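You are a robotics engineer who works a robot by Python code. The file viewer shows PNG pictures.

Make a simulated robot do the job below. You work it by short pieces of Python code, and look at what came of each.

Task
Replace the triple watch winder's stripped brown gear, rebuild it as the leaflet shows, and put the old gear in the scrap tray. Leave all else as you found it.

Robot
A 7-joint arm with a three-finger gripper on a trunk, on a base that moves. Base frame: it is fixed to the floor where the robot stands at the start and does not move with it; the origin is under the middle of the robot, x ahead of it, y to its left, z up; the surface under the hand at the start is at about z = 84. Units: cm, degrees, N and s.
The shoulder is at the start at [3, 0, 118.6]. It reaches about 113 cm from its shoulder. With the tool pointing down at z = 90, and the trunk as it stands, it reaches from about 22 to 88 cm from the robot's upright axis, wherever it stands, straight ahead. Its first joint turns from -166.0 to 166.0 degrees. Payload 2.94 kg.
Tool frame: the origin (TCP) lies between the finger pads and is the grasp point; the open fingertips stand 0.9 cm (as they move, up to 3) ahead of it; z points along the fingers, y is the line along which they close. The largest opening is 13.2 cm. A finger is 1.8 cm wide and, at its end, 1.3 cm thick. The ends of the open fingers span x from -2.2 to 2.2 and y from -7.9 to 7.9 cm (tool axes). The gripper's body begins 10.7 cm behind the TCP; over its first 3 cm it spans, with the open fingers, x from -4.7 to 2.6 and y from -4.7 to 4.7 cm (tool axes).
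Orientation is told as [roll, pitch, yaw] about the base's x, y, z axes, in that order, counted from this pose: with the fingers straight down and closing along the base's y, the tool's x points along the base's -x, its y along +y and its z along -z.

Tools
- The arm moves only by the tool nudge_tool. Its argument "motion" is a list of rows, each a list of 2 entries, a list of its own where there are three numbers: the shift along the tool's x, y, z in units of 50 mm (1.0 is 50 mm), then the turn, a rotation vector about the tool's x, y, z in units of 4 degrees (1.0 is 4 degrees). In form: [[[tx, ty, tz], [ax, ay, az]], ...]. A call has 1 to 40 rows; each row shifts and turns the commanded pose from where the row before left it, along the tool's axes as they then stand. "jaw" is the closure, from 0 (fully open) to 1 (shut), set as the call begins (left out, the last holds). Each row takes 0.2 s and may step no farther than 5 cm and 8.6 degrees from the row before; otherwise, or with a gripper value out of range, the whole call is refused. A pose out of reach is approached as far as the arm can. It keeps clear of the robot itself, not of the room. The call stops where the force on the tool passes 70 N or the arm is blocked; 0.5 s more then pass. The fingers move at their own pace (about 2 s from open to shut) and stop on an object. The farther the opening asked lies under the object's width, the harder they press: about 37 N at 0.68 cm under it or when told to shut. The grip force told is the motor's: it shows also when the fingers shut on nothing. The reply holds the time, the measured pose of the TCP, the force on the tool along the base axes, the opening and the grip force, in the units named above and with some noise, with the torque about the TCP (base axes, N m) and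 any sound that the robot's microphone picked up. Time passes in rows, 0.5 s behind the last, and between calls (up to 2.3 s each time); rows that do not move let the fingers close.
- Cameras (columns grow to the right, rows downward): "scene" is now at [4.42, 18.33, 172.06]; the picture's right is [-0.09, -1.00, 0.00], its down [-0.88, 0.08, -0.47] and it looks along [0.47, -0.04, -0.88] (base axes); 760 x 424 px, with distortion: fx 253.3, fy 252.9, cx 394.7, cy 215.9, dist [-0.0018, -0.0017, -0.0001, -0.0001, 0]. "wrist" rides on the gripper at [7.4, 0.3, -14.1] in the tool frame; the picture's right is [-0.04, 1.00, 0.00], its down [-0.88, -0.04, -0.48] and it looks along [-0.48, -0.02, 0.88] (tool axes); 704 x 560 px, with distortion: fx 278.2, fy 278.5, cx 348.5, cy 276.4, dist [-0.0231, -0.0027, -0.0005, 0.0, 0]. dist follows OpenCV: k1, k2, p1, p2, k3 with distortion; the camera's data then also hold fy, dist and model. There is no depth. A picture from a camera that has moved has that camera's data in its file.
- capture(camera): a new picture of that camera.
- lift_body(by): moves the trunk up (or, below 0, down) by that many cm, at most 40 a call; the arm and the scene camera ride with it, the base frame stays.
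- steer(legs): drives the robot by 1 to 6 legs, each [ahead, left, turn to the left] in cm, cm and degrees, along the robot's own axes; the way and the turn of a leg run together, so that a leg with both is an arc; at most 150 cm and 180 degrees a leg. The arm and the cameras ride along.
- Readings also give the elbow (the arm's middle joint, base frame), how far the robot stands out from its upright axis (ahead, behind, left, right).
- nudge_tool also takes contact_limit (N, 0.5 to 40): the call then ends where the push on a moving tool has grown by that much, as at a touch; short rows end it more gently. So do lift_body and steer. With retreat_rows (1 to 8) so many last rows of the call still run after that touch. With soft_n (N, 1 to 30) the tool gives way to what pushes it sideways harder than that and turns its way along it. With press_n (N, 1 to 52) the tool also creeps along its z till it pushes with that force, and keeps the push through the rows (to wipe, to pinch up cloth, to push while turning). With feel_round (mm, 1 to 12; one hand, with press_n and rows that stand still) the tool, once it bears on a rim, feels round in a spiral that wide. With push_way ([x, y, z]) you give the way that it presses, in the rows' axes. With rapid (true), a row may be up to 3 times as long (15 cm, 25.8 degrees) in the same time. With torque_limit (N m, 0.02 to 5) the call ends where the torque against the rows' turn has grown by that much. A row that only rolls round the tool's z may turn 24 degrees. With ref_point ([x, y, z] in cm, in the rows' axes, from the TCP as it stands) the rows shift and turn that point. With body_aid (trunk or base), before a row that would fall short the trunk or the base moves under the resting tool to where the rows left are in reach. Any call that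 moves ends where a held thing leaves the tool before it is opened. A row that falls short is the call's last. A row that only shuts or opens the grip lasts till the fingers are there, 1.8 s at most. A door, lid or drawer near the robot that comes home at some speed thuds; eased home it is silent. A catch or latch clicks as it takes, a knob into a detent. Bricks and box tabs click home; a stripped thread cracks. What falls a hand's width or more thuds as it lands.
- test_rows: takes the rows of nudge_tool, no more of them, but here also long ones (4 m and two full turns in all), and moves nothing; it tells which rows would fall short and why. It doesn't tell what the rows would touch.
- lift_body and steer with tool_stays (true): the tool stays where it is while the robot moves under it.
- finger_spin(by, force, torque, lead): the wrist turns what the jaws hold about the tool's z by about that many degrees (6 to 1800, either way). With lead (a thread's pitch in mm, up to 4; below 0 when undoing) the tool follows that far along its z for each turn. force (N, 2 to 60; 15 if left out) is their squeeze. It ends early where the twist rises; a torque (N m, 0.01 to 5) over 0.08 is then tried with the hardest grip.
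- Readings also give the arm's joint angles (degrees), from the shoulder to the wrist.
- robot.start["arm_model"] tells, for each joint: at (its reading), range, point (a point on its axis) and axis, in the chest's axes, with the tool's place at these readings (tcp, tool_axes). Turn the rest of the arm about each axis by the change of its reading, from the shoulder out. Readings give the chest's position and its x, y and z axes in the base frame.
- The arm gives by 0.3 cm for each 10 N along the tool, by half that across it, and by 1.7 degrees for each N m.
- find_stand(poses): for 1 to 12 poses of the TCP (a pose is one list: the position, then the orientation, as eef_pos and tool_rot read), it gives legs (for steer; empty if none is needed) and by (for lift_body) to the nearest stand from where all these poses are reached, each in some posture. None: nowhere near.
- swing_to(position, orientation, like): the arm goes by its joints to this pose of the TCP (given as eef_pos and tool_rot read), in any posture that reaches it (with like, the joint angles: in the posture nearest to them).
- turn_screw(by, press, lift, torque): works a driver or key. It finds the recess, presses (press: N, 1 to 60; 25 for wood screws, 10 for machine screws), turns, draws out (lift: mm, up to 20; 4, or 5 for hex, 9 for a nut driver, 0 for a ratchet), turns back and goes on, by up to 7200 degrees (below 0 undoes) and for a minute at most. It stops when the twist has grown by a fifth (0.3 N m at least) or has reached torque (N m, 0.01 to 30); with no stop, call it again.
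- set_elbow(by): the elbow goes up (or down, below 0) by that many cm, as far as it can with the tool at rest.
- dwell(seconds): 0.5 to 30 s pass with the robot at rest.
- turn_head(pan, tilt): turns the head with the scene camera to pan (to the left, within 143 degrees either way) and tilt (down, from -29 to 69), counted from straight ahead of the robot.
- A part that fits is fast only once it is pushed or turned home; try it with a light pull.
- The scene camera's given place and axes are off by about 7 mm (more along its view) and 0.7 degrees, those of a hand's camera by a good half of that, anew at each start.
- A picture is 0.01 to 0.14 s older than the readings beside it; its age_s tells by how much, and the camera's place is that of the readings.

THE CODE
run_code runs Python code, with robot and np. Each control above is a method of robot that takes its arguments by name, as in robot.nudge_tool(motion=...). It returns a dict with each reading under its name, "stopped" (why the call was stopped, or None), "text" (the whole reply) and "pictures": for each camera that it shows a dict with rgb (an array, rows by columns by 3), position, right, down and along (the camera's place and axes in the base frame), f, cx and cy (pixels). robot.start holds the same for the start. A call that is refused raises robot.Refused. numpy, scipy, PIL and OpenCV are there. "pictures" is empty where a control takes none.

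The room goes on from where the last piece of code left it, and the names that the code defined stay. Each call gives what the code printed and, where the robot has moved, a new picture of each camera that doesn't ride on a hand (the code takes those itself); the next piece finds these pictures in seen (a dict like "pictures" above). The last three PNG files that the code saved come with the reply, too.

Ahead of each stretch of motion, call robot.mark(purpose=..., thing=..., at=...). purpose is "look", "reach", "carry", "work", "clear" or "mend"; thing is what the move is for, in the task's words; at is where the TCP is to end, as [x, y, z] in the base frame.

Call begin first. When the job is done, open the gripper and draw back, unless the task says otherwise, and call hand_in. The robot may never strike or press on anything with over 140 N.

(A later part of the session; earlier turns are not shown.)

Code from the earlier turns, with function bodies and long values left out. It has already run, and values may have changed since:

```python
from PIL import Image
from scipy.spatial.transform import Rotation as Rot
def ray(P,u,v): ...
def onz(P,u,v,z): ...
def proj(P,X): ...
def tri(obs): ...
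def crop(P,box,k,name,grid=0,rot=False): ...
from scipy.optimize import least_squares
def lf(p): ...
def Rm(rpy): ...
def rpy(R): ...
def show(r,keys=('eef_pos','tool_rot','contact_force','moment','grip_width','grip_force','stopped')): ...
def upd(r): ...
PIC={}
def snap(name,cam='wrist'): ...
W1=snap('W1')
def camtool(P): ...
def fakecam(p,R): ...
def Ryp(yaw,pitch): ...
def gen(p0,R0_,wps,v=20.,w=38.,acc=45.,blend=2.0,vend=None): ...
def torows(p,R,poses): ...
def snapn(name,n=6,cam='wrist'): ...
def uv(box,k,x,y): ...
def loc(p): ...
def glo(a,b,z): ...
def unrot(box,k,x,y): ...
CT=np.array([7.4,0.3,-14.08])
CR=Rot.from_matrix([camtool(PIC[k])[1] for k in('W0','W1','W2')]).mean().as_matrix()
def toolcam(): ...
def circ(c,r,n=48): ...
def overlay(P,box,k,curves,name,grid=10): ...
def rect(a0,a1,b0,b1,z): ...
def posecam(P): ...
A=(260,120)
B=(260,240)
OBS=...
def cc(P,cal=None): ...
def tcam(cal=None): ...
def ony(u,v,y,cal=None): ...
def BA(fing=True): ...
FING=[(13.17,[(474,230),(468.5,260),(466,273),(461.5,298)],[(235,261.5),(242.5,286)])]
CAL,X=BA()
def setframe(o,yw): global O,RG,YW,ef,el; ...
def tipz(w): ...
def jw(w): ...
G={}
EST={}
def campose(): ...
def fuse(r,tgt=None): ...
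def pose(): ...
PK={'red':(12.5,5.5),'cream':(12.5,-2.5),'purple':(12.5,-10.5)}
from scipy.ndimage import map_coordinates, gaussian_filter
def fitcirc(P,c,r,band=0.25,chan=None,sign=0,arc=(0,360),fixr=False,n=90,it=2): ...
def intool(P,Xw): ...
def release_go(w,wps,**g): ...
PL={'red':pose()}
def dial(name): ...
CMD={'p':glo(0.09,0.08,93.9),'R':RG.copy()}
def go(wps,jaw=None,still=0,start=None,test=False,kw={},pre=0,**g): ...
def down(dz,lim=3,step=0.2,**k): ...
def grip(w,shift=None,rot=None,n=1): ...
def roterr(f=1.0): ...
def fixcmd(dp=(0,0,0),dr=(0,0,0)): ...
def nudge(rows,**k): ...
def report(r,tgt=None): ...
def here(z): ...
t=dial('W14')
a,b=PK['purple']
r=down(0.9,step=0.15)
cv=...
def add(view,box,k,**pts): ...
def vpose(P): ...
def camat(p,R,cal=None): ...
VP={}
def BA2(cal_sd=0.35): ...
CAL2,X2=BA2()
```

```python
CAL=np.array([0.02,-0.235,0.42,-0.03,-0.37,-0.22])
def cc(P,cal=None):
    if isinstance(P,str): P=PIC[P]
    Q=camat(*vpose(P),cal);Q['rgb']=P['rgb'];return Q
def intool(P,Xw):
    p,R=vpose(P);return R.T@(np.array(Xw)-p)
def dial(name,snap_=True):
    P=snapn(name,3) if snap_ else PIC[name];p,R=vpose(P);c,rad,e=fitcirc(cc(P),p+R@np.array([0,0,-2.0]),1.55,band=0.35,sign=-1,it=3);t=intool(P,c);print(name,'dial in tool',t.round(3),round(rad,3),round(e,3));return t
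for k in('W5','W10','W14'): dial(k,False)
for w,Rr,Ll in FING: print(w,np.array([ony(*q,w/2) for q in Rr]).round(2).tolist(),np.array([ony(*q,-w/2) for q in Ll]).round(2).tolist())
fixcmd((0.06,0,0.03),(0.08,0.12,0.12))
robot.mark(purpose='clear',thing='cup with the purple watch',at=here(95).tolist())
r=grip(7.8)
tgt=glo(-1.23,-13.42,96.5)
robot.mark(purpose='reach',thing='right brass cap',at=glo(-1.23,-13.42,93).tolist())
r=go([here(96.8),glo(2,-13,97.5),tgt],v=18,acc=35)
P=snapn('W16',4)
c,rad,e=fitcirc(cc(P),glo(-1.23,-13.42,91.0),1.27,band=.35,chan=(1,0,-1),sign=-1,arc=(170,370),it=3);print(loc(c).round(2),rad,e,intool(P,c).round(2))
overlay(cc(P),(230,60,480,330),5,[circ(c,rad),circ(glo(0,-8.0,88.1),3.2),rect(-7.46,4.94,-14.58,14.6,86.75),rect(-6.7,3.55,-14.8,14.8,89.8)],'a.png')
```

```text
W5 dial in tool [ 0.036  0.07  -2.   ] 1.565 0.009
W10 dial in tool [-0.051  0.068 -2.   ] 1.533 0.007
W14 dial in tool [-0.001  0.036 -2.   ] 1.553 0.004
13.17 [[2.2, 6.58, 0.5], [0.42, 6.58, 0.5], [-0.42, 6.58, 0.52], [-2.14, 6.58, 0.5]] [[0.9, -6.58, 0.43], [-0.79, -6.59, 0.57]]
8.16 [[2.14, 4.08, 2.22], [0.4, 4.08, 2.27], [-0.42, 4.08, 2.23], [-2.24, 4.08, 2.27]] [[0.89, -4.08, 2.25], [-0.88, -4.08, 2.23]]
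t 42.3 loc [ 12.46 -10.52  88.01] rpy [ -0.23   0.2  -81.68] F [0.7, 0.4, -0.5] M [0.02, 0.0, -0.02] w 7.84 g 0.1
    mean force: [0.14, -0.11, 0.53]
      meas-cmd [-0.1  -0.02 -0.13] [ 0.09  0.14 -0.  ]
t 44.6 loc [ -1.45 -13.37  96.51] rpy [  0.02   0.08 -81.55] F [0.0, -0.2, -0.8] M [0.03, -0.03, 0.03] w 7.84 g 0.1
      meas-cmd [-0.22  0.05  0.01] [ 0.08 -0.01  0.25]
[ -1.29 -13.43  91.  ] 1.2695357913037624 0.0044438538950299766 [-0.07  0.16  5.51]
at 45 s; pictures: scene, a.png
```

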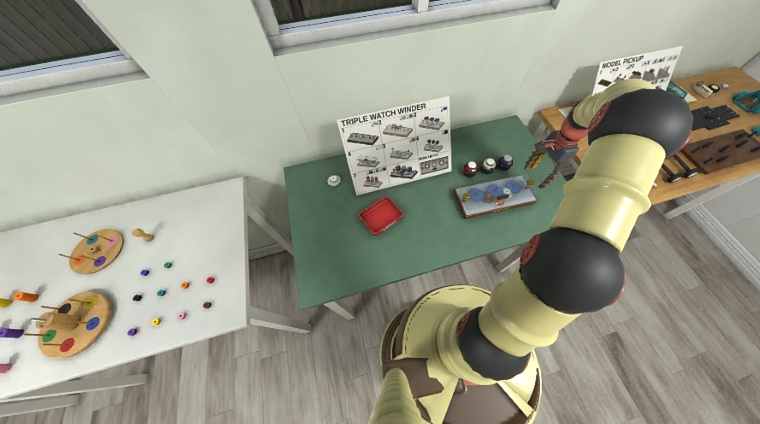

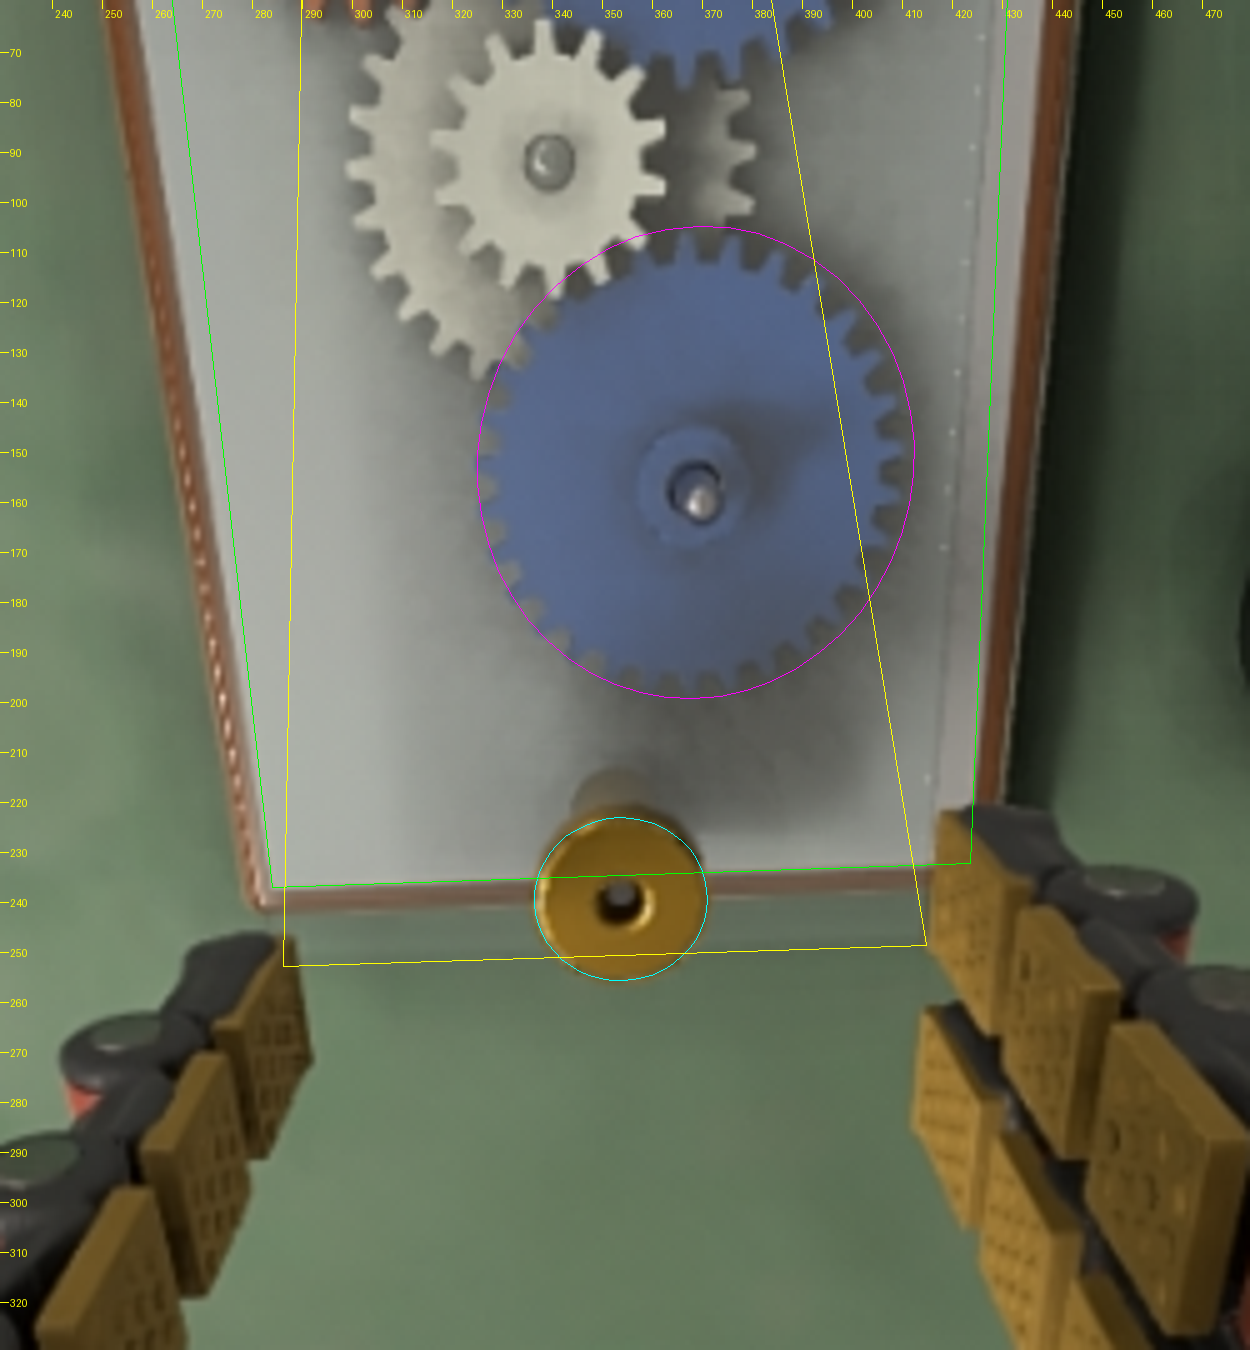

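```python
r=go([glo(-1.33,-13.43,93.45)],jaw=jw(4.2),v=6)
r=down(0.9,lim=2.5,step=0.12)
def nut(name,zt=1.8,snap_=True):
    P=snapn(name,4) if snap_ else PIC[name];p,R=vpose(P)
    c,rad,e=fitcirc(cc(P),p+R@np.array([0,0.05,zt]),1.27,band=.35,chan=(1,0,-1),sign=-1,arc=(200,340),it=3);t=intool(P,c)
    c2,rad2,e2=fitcirc(cc(P),c,0.42,band=.15,it=2);print(name,'nut in tool',t.round(3),round(rad,3),round(e,3),'hole',intool(P,c2).round(3),round(rad2,3),round(e2,3))
    overlay(cc(P),(290,190,420,310),9,[circ(c,rad),circ(c2,rad2)],'a.png');return t
t=nut('W17',EST['p'][2]-91.0)
```

```text
t 45.8 loc [ -1.39 -13.37  93.4 ] rpy [ -0.07   0.18 -81.52] F [0.6, 0.1, 0.0] M [0.04, 0.02, 0.03] w 4.22 g 0.0
      meas-cmd [-0.06  0.06 -0.05] [0.17 0.1  0.28]
t 48.1 loc [ -1.34 -13.38  92.75] rpy [ -0.05   0.17 -81.6 ] F [-0.5, 0.3, 0.6] M [0.01, -0.02, -0.03] w 4.22 g 0.1
    stopped in row 8: the force on the tool changed by as much as was asked; the commanded pose now lies on the row's line, as far along as the tool got
      meas-cmd [-0.01  0.05  0.  ] [0.16 0.08 0.2 ]
W17 nut in tool [0.008 0.105 1.754] 1.267 0.005 hole [-0.008  0.114  1.754] 0.352 0.008
at 48 s; pictures: scene, a.png
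```

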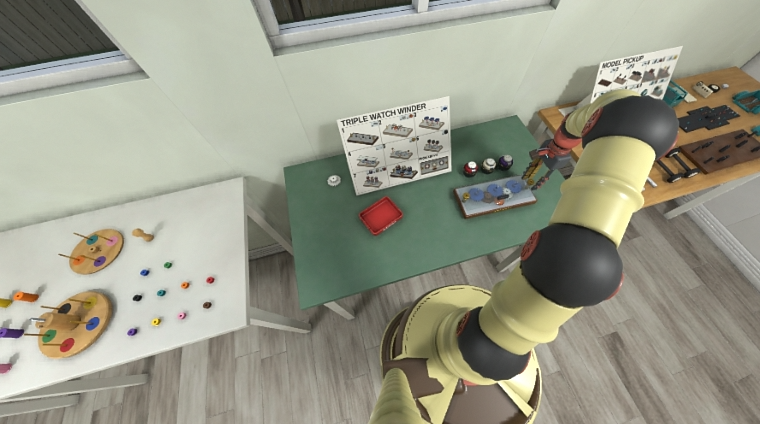

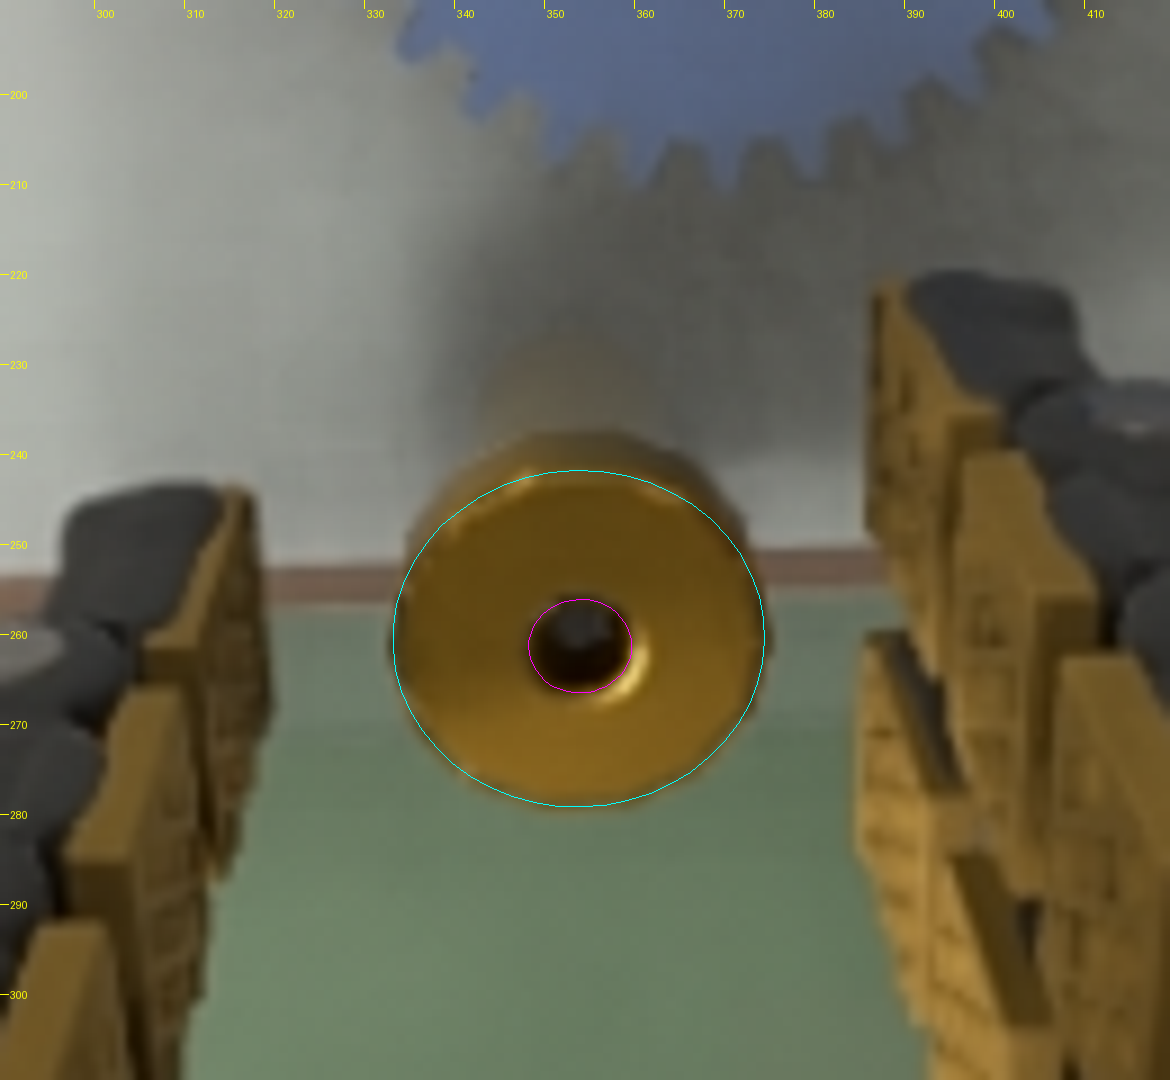

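```python
fixcmd((0,0.03,0),(0.12,0.08,0.15))
r=grip(1.9,[0,0,-0.06],[0,0,0.15])
G['nutR']=pose();t=nut('W18',1.8)
robot.mark(purpose='work',thing='right brass cap',at=here(94.8).tolist())
r=down(-2.0,lim=15,step=0.4)
t=nut('W19',1.8)
```

```text
t 49.1 loc [ -1.32 -13.35  92.75] rpy [ -0.06   0.25 -81.62] F [2.7, -0.2, 0.0] M [-0.02, -0.05, -0.07] w 2.43 g 18.2
      meas-cmd [ 0.01  0.05 -0.07] [0.12 0.02 0.18]
W18 nut in tool [-0.08   0.074  1.8  ] 1.253 0.007 hole [-0.085  0.098  1.8  ] 0.349 0.008
t 50.5 loc [ -1.51 -13.03  94.53] rpy [  0.08  -0.37 -81.7 ] F [-1.0, 5.4, -12.1] M [-0.16, -0.25, 0.01] w 2.43 g 20.4
      meas-cmd [-0.18  0.37 -0.28] [-0.48 -0.21  0.1 ]
W19 nut in tool [-0.084  0.083  1.801] 1.235 0.007 hole [-0.032  0.105  1.8  ] 0.354 0.005
at 51 s; pictures: scene, a.png
```

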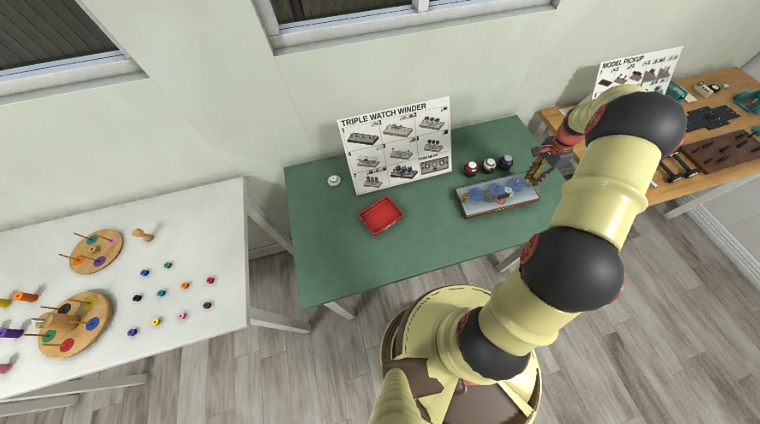

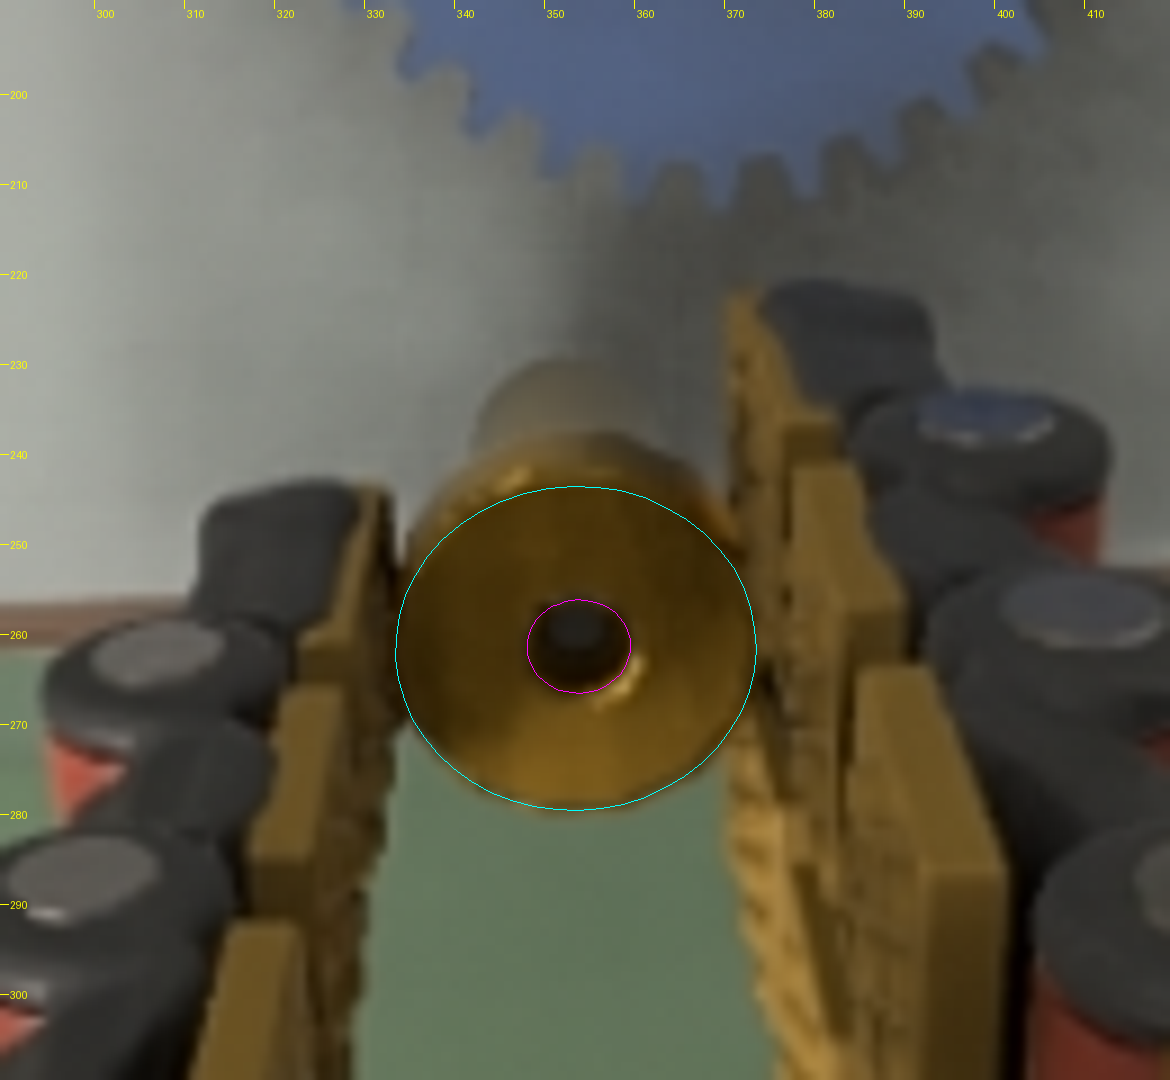

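```python
robot.mark(purpose='mend',thing='watch winder',at=here(92.8).tolist())
p=CMD['p'].copy()
r=go([p-[0,0,2.0]],v=1.6,acc=4,still=2)
t=nut('W20',1.8)
overlay(cc('W20'),(200,0,500,330),4,[rect(-7.46,4.94,-14.58,14.6,86.75),[glo(-0.1,-8.0,91.1)],[glo(-1.95,-3.98,89)]],'b.png')
```

```text
t 52.8 loc [ -1.37 -13.55  92.87] rpy [  0.07  -0.23 -81.65] F [0.2, -2.9, -8.1] M [-0.02, -0.06, 0.04] w 2.43 g 21.0
    mean force: [0.68, -2.86, -8.95]
      meas-cmd [-0.04 -0.15  0.05] [-0.22 -0.11  0.15]
W20 nut in tool [-0.039  0.091  1.8  ] 1.281 0.006 hole [-0.07   0.109  1.8  ] 0.344 0.005
at 53 s; pictures: scene, a.png, b.png
```

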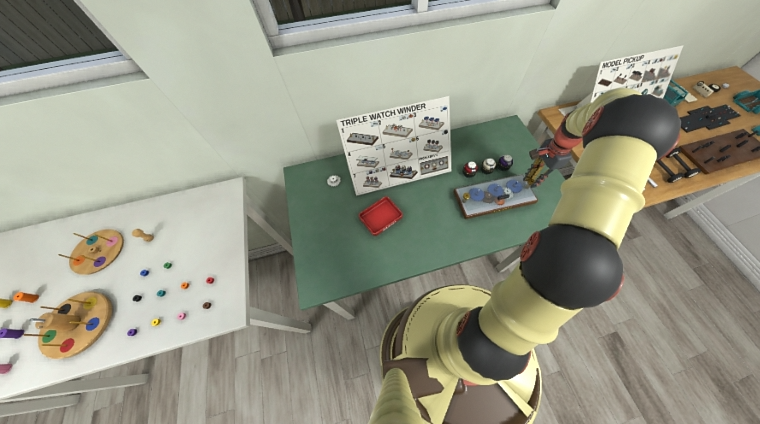

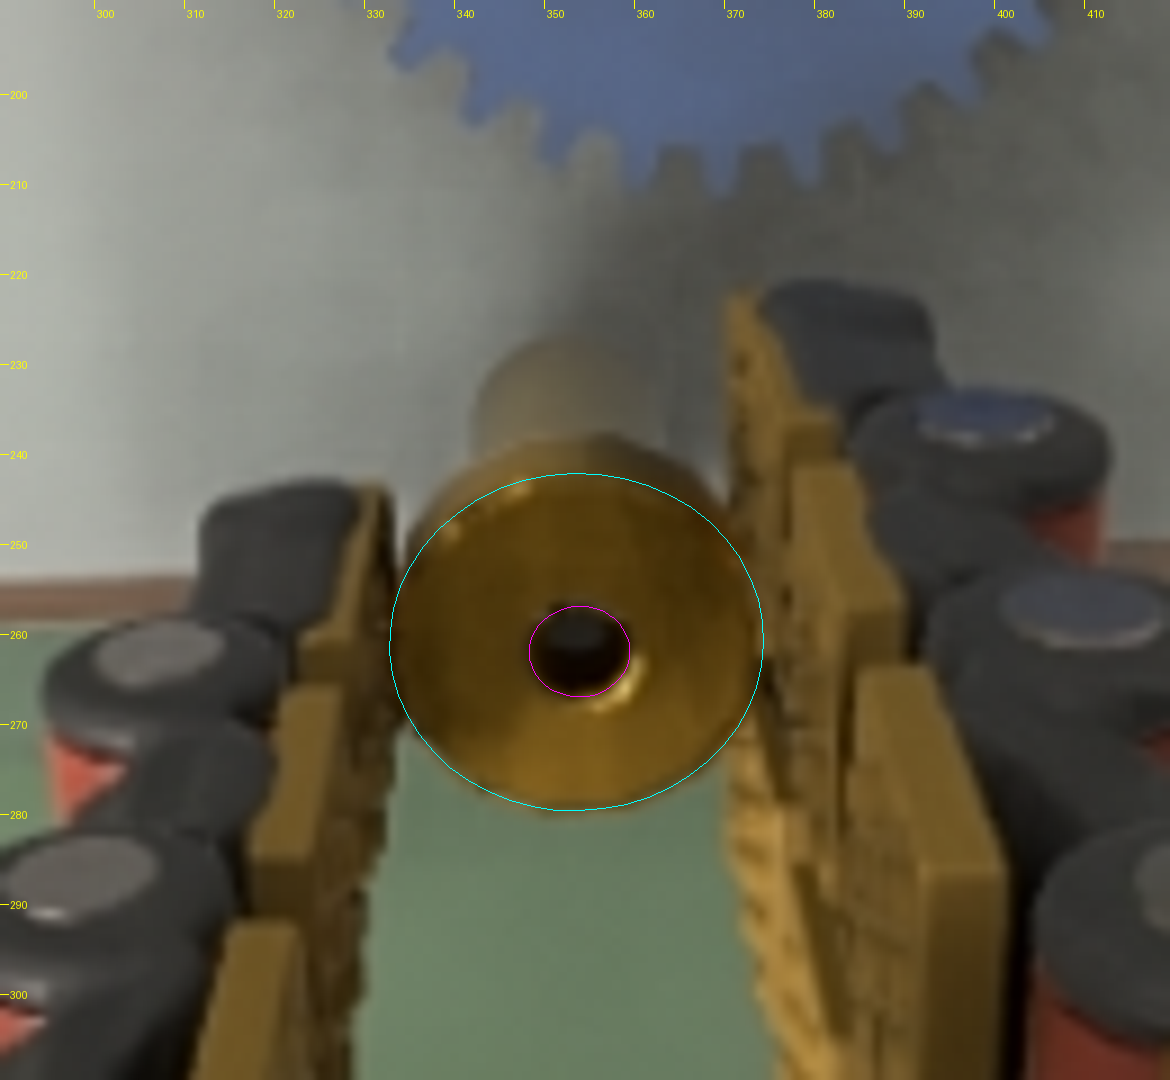

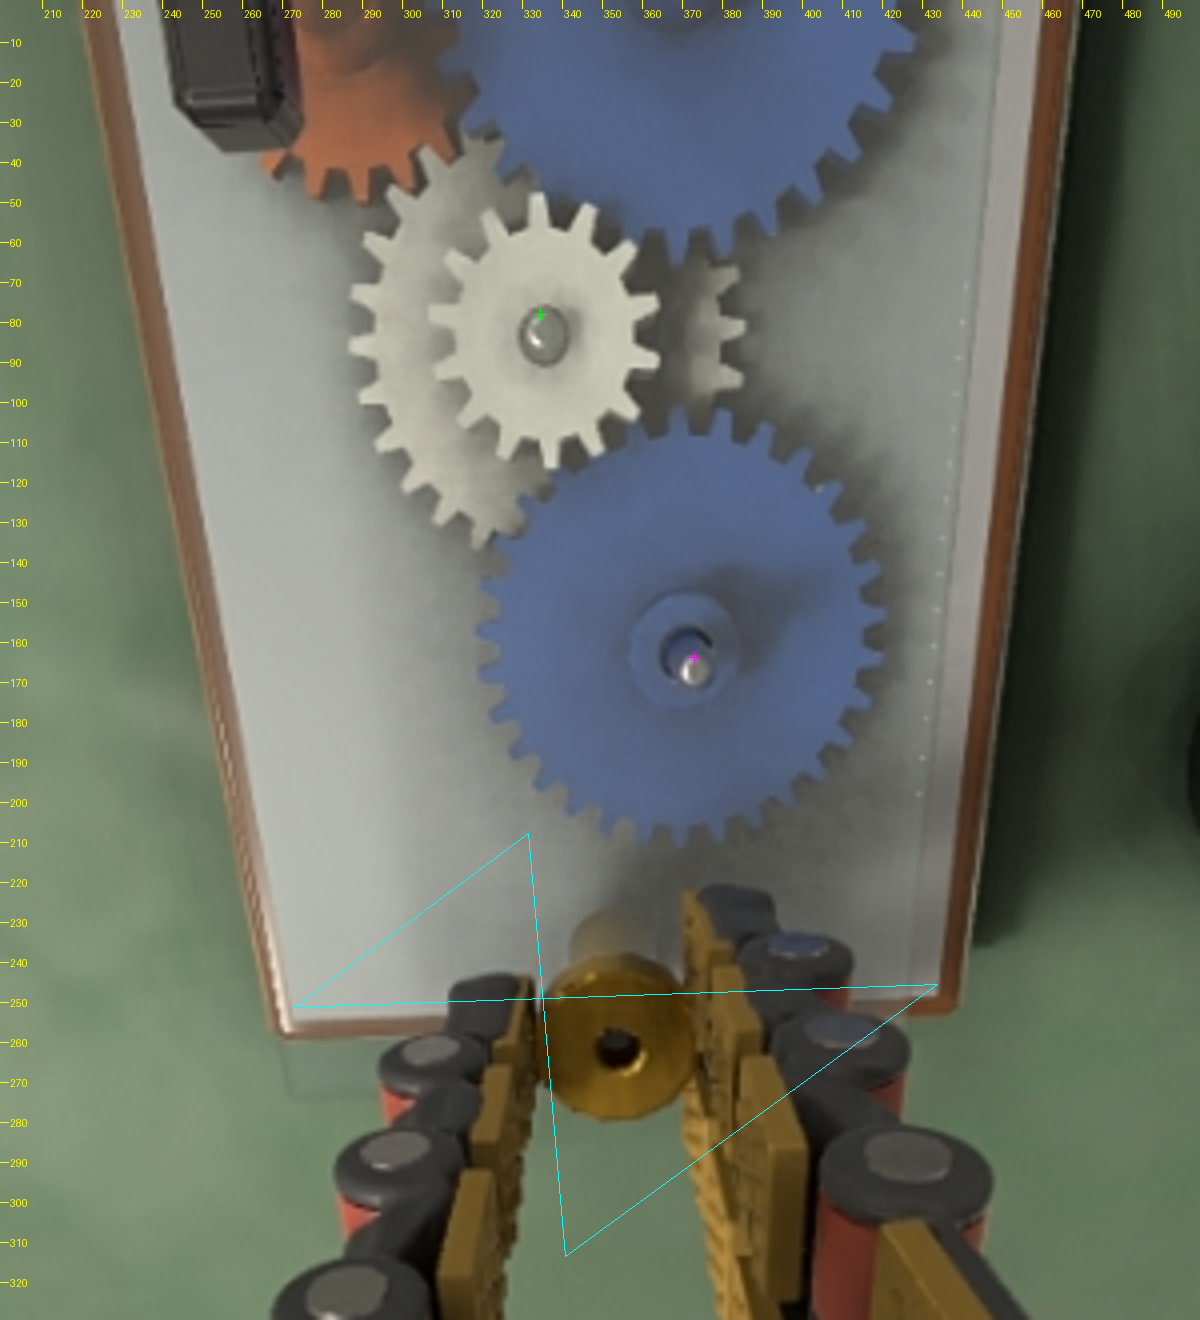

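```python
r=go([CMD['p']+[0,-0.03,-0.26]],v=1,acc=4,still=3)
P=snapn('W21',4)
```

```text
t 54.1 loc [ -1.33 -13.5   92.74] rpy [  0.14  -0.27 -81.69] F [0.5, -3.9, -7.4] M [-0.08, -0.07, -0.01] w 2.43 g 21.0
    mean force: [1.08, -3.58, -7.55]
      meas-cmd [ 0.   -0.07  0.19] [-0.24 -0.17  0.11]
at 54 s; pictures: scene
```

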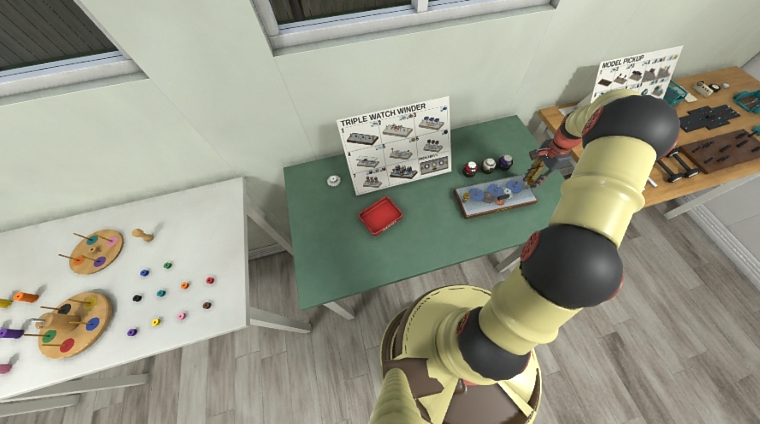

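```python
r=down(0.5,lim=5,step=0.07)
P=snapn('W22',4)
r2=upd(robot.dwell(seconds=0.6));report(r2)
crop(P,(200,0,500,330),3,'b.png',10)
```

```text
t 55.6 loc [ -1.33 -13.66  92.75] rpy [  0.03  -0.47 -81.64] F [0.1, -3.5, -9.3] M [-0.08, -0.09, 0.03] w 2.43 g 20.3
    stopped in row 5: the force on the tool changed by as much as was asked; the commanded pose now lies on the row's line, as far along as the tool got
      meas-cmd [-0.   -0.23  0.19] [-0.46 -0.1   0.16]
t 56.2 loc [ -1.33 -13.65  92.78] rpy [  0.03  -0.49 -81.71] F [0.0, -3.0, -8.1] M [-0.09, 0.02, 0.03] w 2.43 g 21.0
    mean force: [0.42, -3.22, -8.8]
at 56 s; pictures: scene, b.png
```

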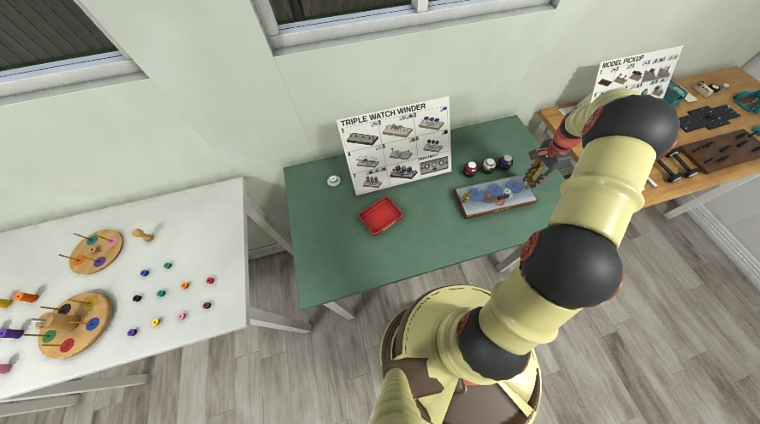

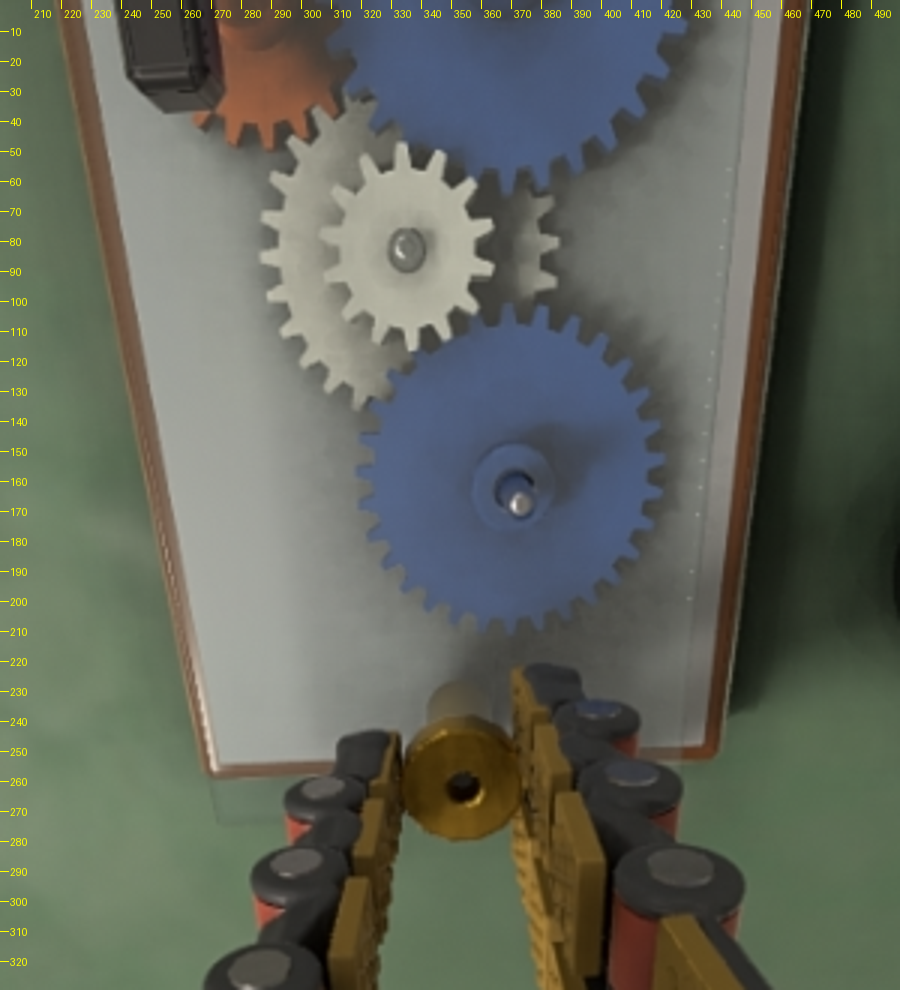

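```python
CMD['p'][2]=92.75
r=go([CMD['p']+[0,-0.05,-0.17]],v=1,acc=4,still=3)
if abs(r['contact_force'][2])<7.5:
    robot.mark(purpose='work',thing='right brass thumb nut',at=here(93).tolist())
    r=upd(robot.finger_spin(by=-360,lead=-1.5,force=20));report(r);print(r['text'])
    t=nut('W23',1.8)
    crop(PIC['W23'],(200,0,500,330),3,'b.png',10)
```

```text
t 57.5 loc [ -1.34 -13.65  92.74] rpy [  0.03  -0.47 -81.73] F [2.5, -1.0, -5.5] M [-0.06, -0.03, 0.0] w 2.43 g 21.1
    mean force: [1.85, -1.59, -5.87]
      meas-cmd [-0.   -0.17  0.16] [-0.46 -0.1   0.07]
t 80.6 loc [ -1.23 -13.52  92.75] rpy [-0.18 -0.26 98.12] F [0.4, -1.0, -0.2] M [-0.01, 0.03, 0.02] w 3.68 g 0.0
    mean force: [-0.02, -0.2, 0.29]
    fingers rolled: -360.0
    strokes: 3
clock: 80.6
eef_pos: [62.76, -24.03, 92.74]
tool_rot: [-0.2, -0.3, 98.1]
contact_force: [0.4, -1.0, -0.2]
mean force: [-0.02, -0.2, 0.29]
moment: [-0.01, 0.03, 0.02]
grip_width: 3.68
grip_force: 0.0
joint angles: [36.9, 29.8, 33.2, 68.7, 0.5, 48.0, -135.2]
elbow: [35.13, -3.57, 144.46]
trunk travel left (down, up): [-24.9, 29.1]
robot x, y, heading: [5.52, 15.64, -0.0]
stands out: [63.4, 28.9, 27.0, 49.7]
chest position: [6.32, 15.57, 118.38]
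chest axes: [[1.0, 0.002, -0.0048], [-0.002, 1.0, 0.0023], [0.0048, -0.0023, 1.0]]
head pan, tilt: [-5.4, 61.7]
fingers rolled: -360.0
strokes: 3
W23 nut in tool [-0.027  0.1    1.8  ] 1.256 0.006 hole [-0.117  0.124  1.8  ] 0.364 0.005
at 81 s; pictures: scene, a.png, b.png
```

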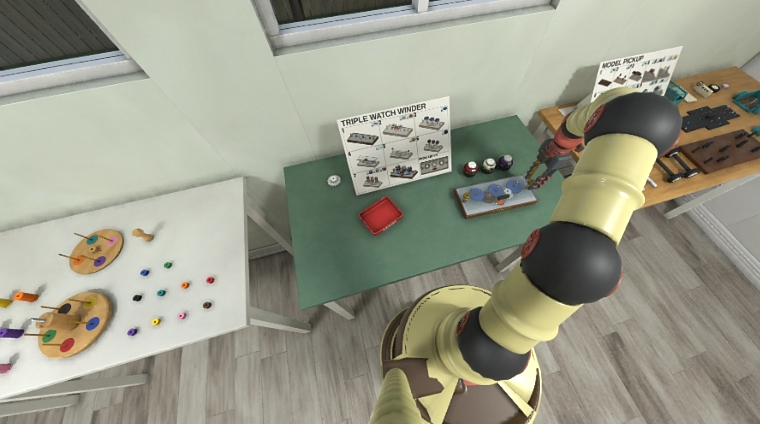

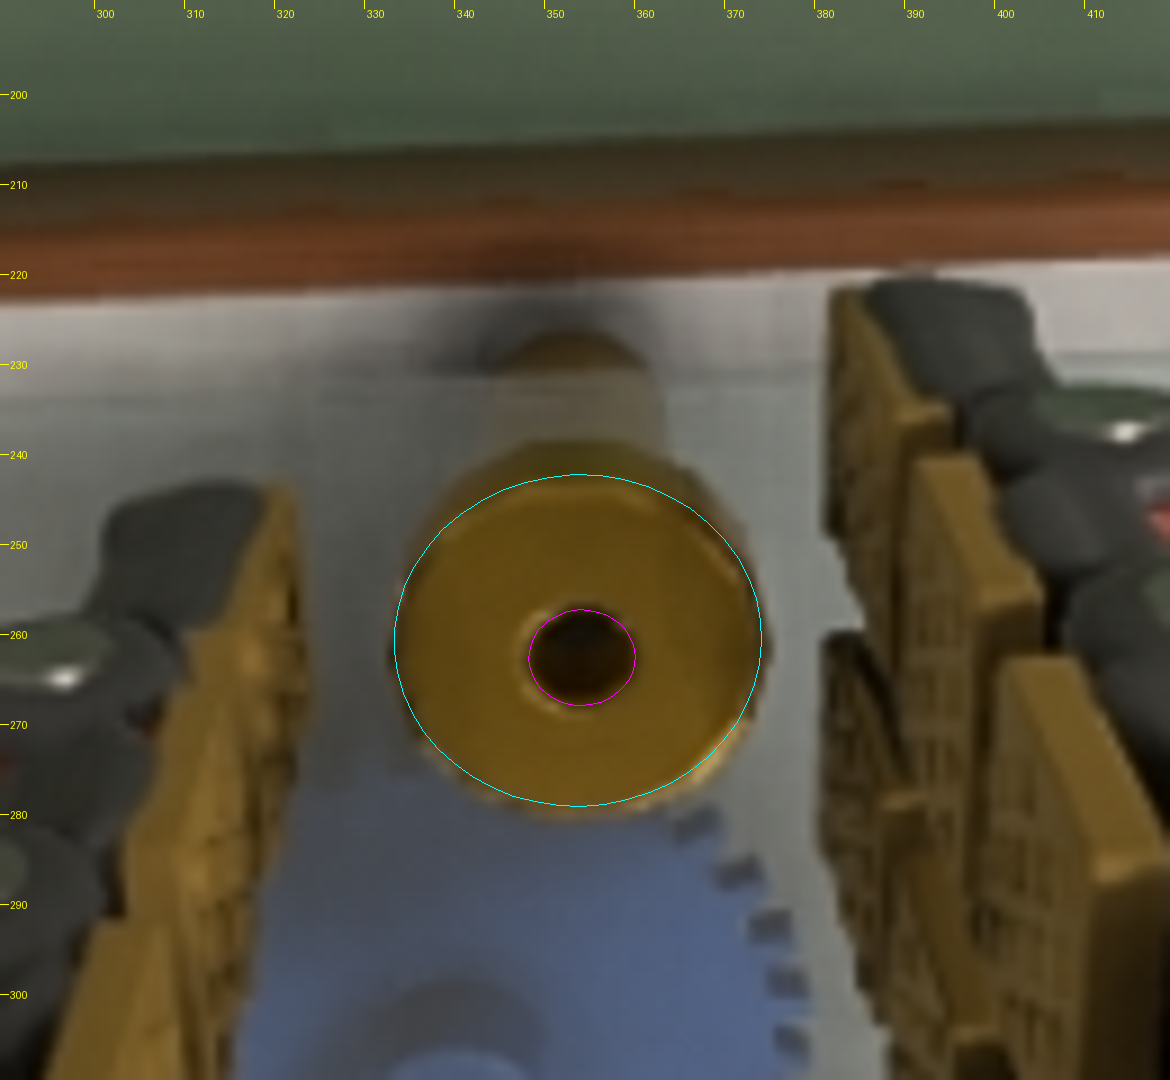

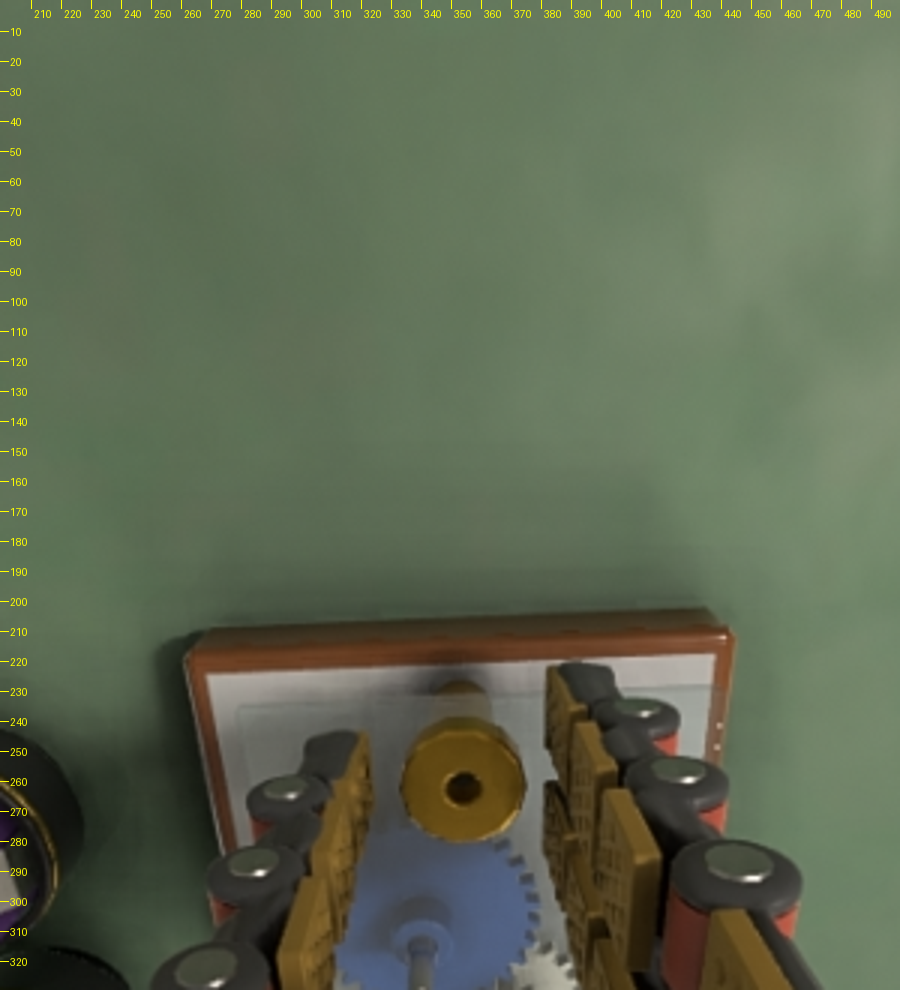

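```python
def fitline(P,p0,p1,band=0.25,chan=None,sign=0,n=40):
    """edge near the 3D segment p0-p1; returns subpixel edge pixels"""
    img=P['rgb'].astype(float); img=img.mean(2) if chan is None else img@np.array(chan,float);img=gaussian_filter(img,0.6)
    p0=np.array(p0);p1=np.array(p1);d=(p1-p0)/np.linalg.norm(p1-p0);nn=np.array([-d[1],d[0],0]);rr=np.linspace(-band,band,41)
    base=p0+np.linspace(0,1,n)[:,None]*(p1-p0);pts=base[:,None,:]+nn*rr[None,:,None]
    q=proj(P,pts.reshape(-1,3));val=map_coordinates(img,[q[:,1],q[:,0]],order=3,mode='nearest').reshape(n,-1)
    g=np.gradient(val,axis=1);g=np.abs(g) if sign==0 else g*sign
    k=g[:,1:-1].argmax(1)+1;i=np.arange(n);y0,y1,y2=g[i,k-1],g[i,k],g[i,k+1]
    off=np.clip(0.5*(y0-y2)/(y0-2*y1+y2-1e-9),-1,1);return rr[k]+off*(rr[1]-rr[0]),y1,base,nn
for k in('W16','W17','W23'):
    P=cc(k);o=[]
    for a0,a1 in((-7,-5.5),(3.3,4.5)):
        e,s,_,_=fitline(P,glo(a0,-14.58,86.75),glo(a1,-14.58,86.75),band=.45,chan=(-0.5,0.5,1),sign=1);o.append(np.median(e))
    c2,rad2,e2=fitcirc(P,glo(-1.28,-13.45,91.0),0.36,band=.2,it=3,sign=1)
    c,rad,e=fitcirc(P,c2,1.3,band=.2,chan=(1,0,-1),sign=-1,arc=(200,340) if k!='W23' else (20,160),it=3,fixr=True)
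    print(k,'edge b',np.round(np.array(o)-14.58,3),'hole',loc(c2).round(3),'rim',loc(c).round(3),'cam',loc(P['position']).round(2))
crop(PIC['W17'],(320,215,390,290),14,'a.png',10);crop(PIC['W23'],(320,215,390,290),14,'b.png',10)
```

```text
W16 edge b [-14.635 -14.623] hole [ -1.303 -13.437  91.   ] rim [ -1.291 -13.391  91.   ] cam [ -1.43  -5.97 110.18]
W17 edge b [-14.567 -14.74 ] hole [ -1.223 -13.386  91.   ] rim [ -1.232 -13.33   91.   ] cam [ -1.28  -6.   106.44]
W23 edge b [-14.732 -14.71 ] hole [ -1.35  -13.423  91.   ] rim [ -1.356 -13.472  91.   ] cam [ -1.35 -21.01 106.38]
at 81 s; pictures: a.png, b.png
```

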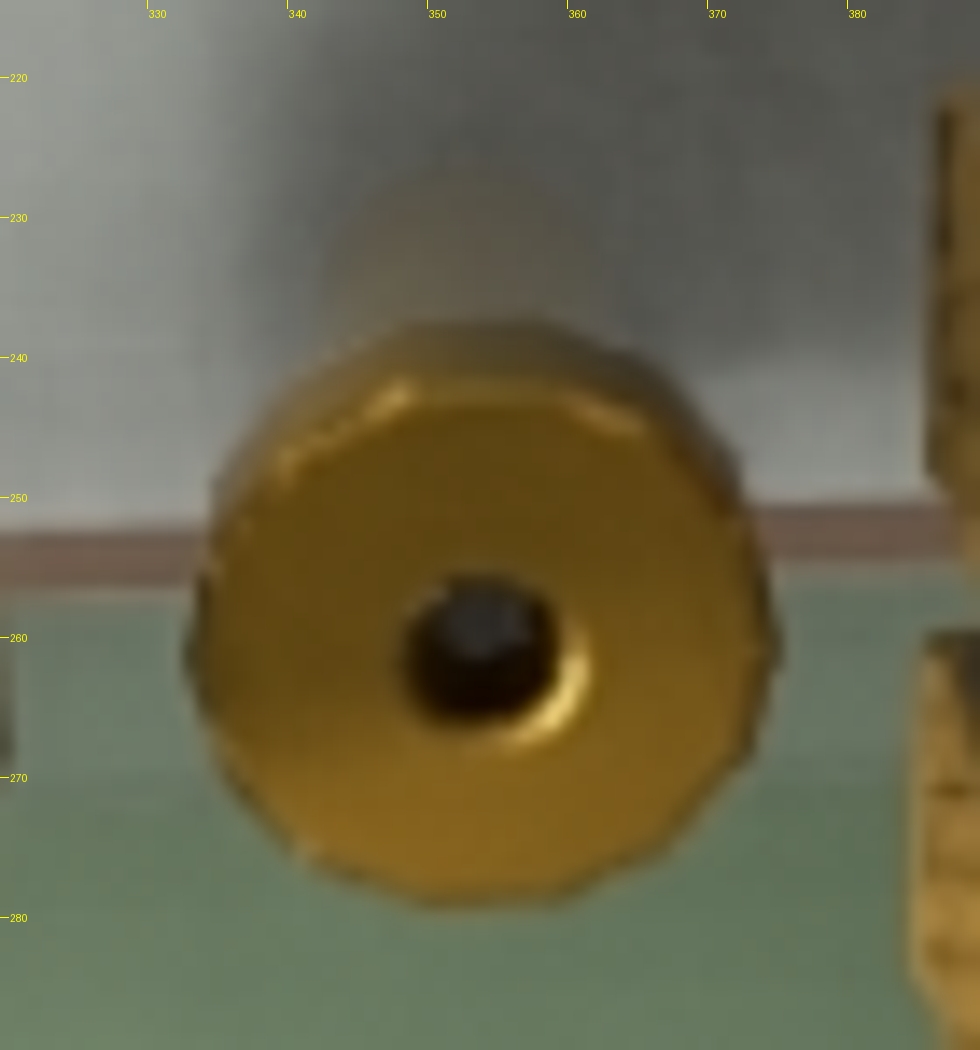

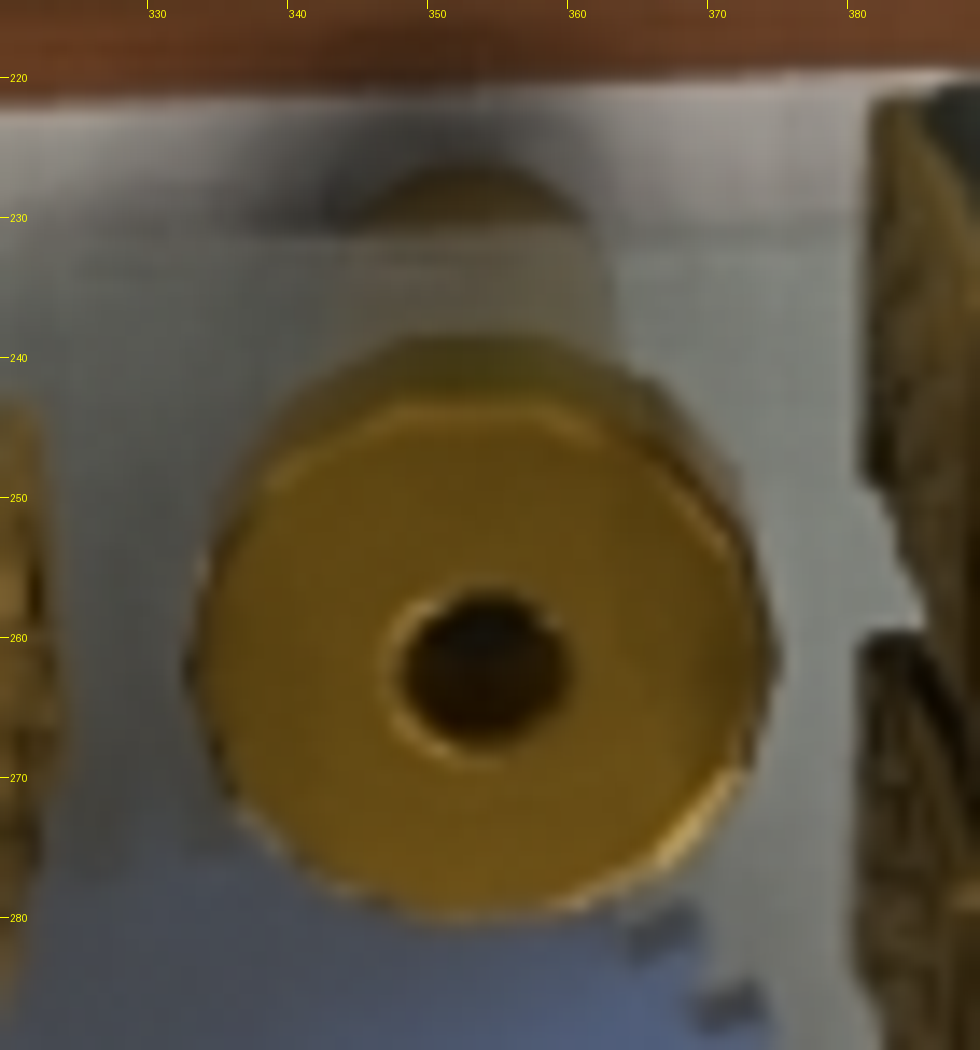

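```python
robot.mark(purpose='work',thing='right brass thumb nut',at=here(93.5).tolist())
r=upd(robot.finger_spin(by=-1080,lead=-2.0,force=20));report(r);print(r['joint angles'],r['eef_pos'])
t=nut('W24',1.8)
crop(PIC['W24'],(200,0,500,330),3,'b.png',10)
```

```text
t 151.0 loc [ -1.12 -13.64  93.16] rpy [  0.41  -0.68 108.3 ] F [-0.4, 0.4, -0.5] M [0.01, -0.01, 0.02] w 3.59 g 0.0
    mean force: [-0.37, -0.14, -0.17]
    fingers rolled: -910.0
    strokes: 6
[36.9, 31.7, 29.2, 70.8, 0.2, 48.9, -145.2] [62.83, -24.25, 93.2]
W24 nut in tool [-0.098 -0.001  1.801] 1.278 0.005 hole [-0.126  0.049  1.801] 0.358 0.004
at 151 s; pictures: scene, a.png, b.png
```

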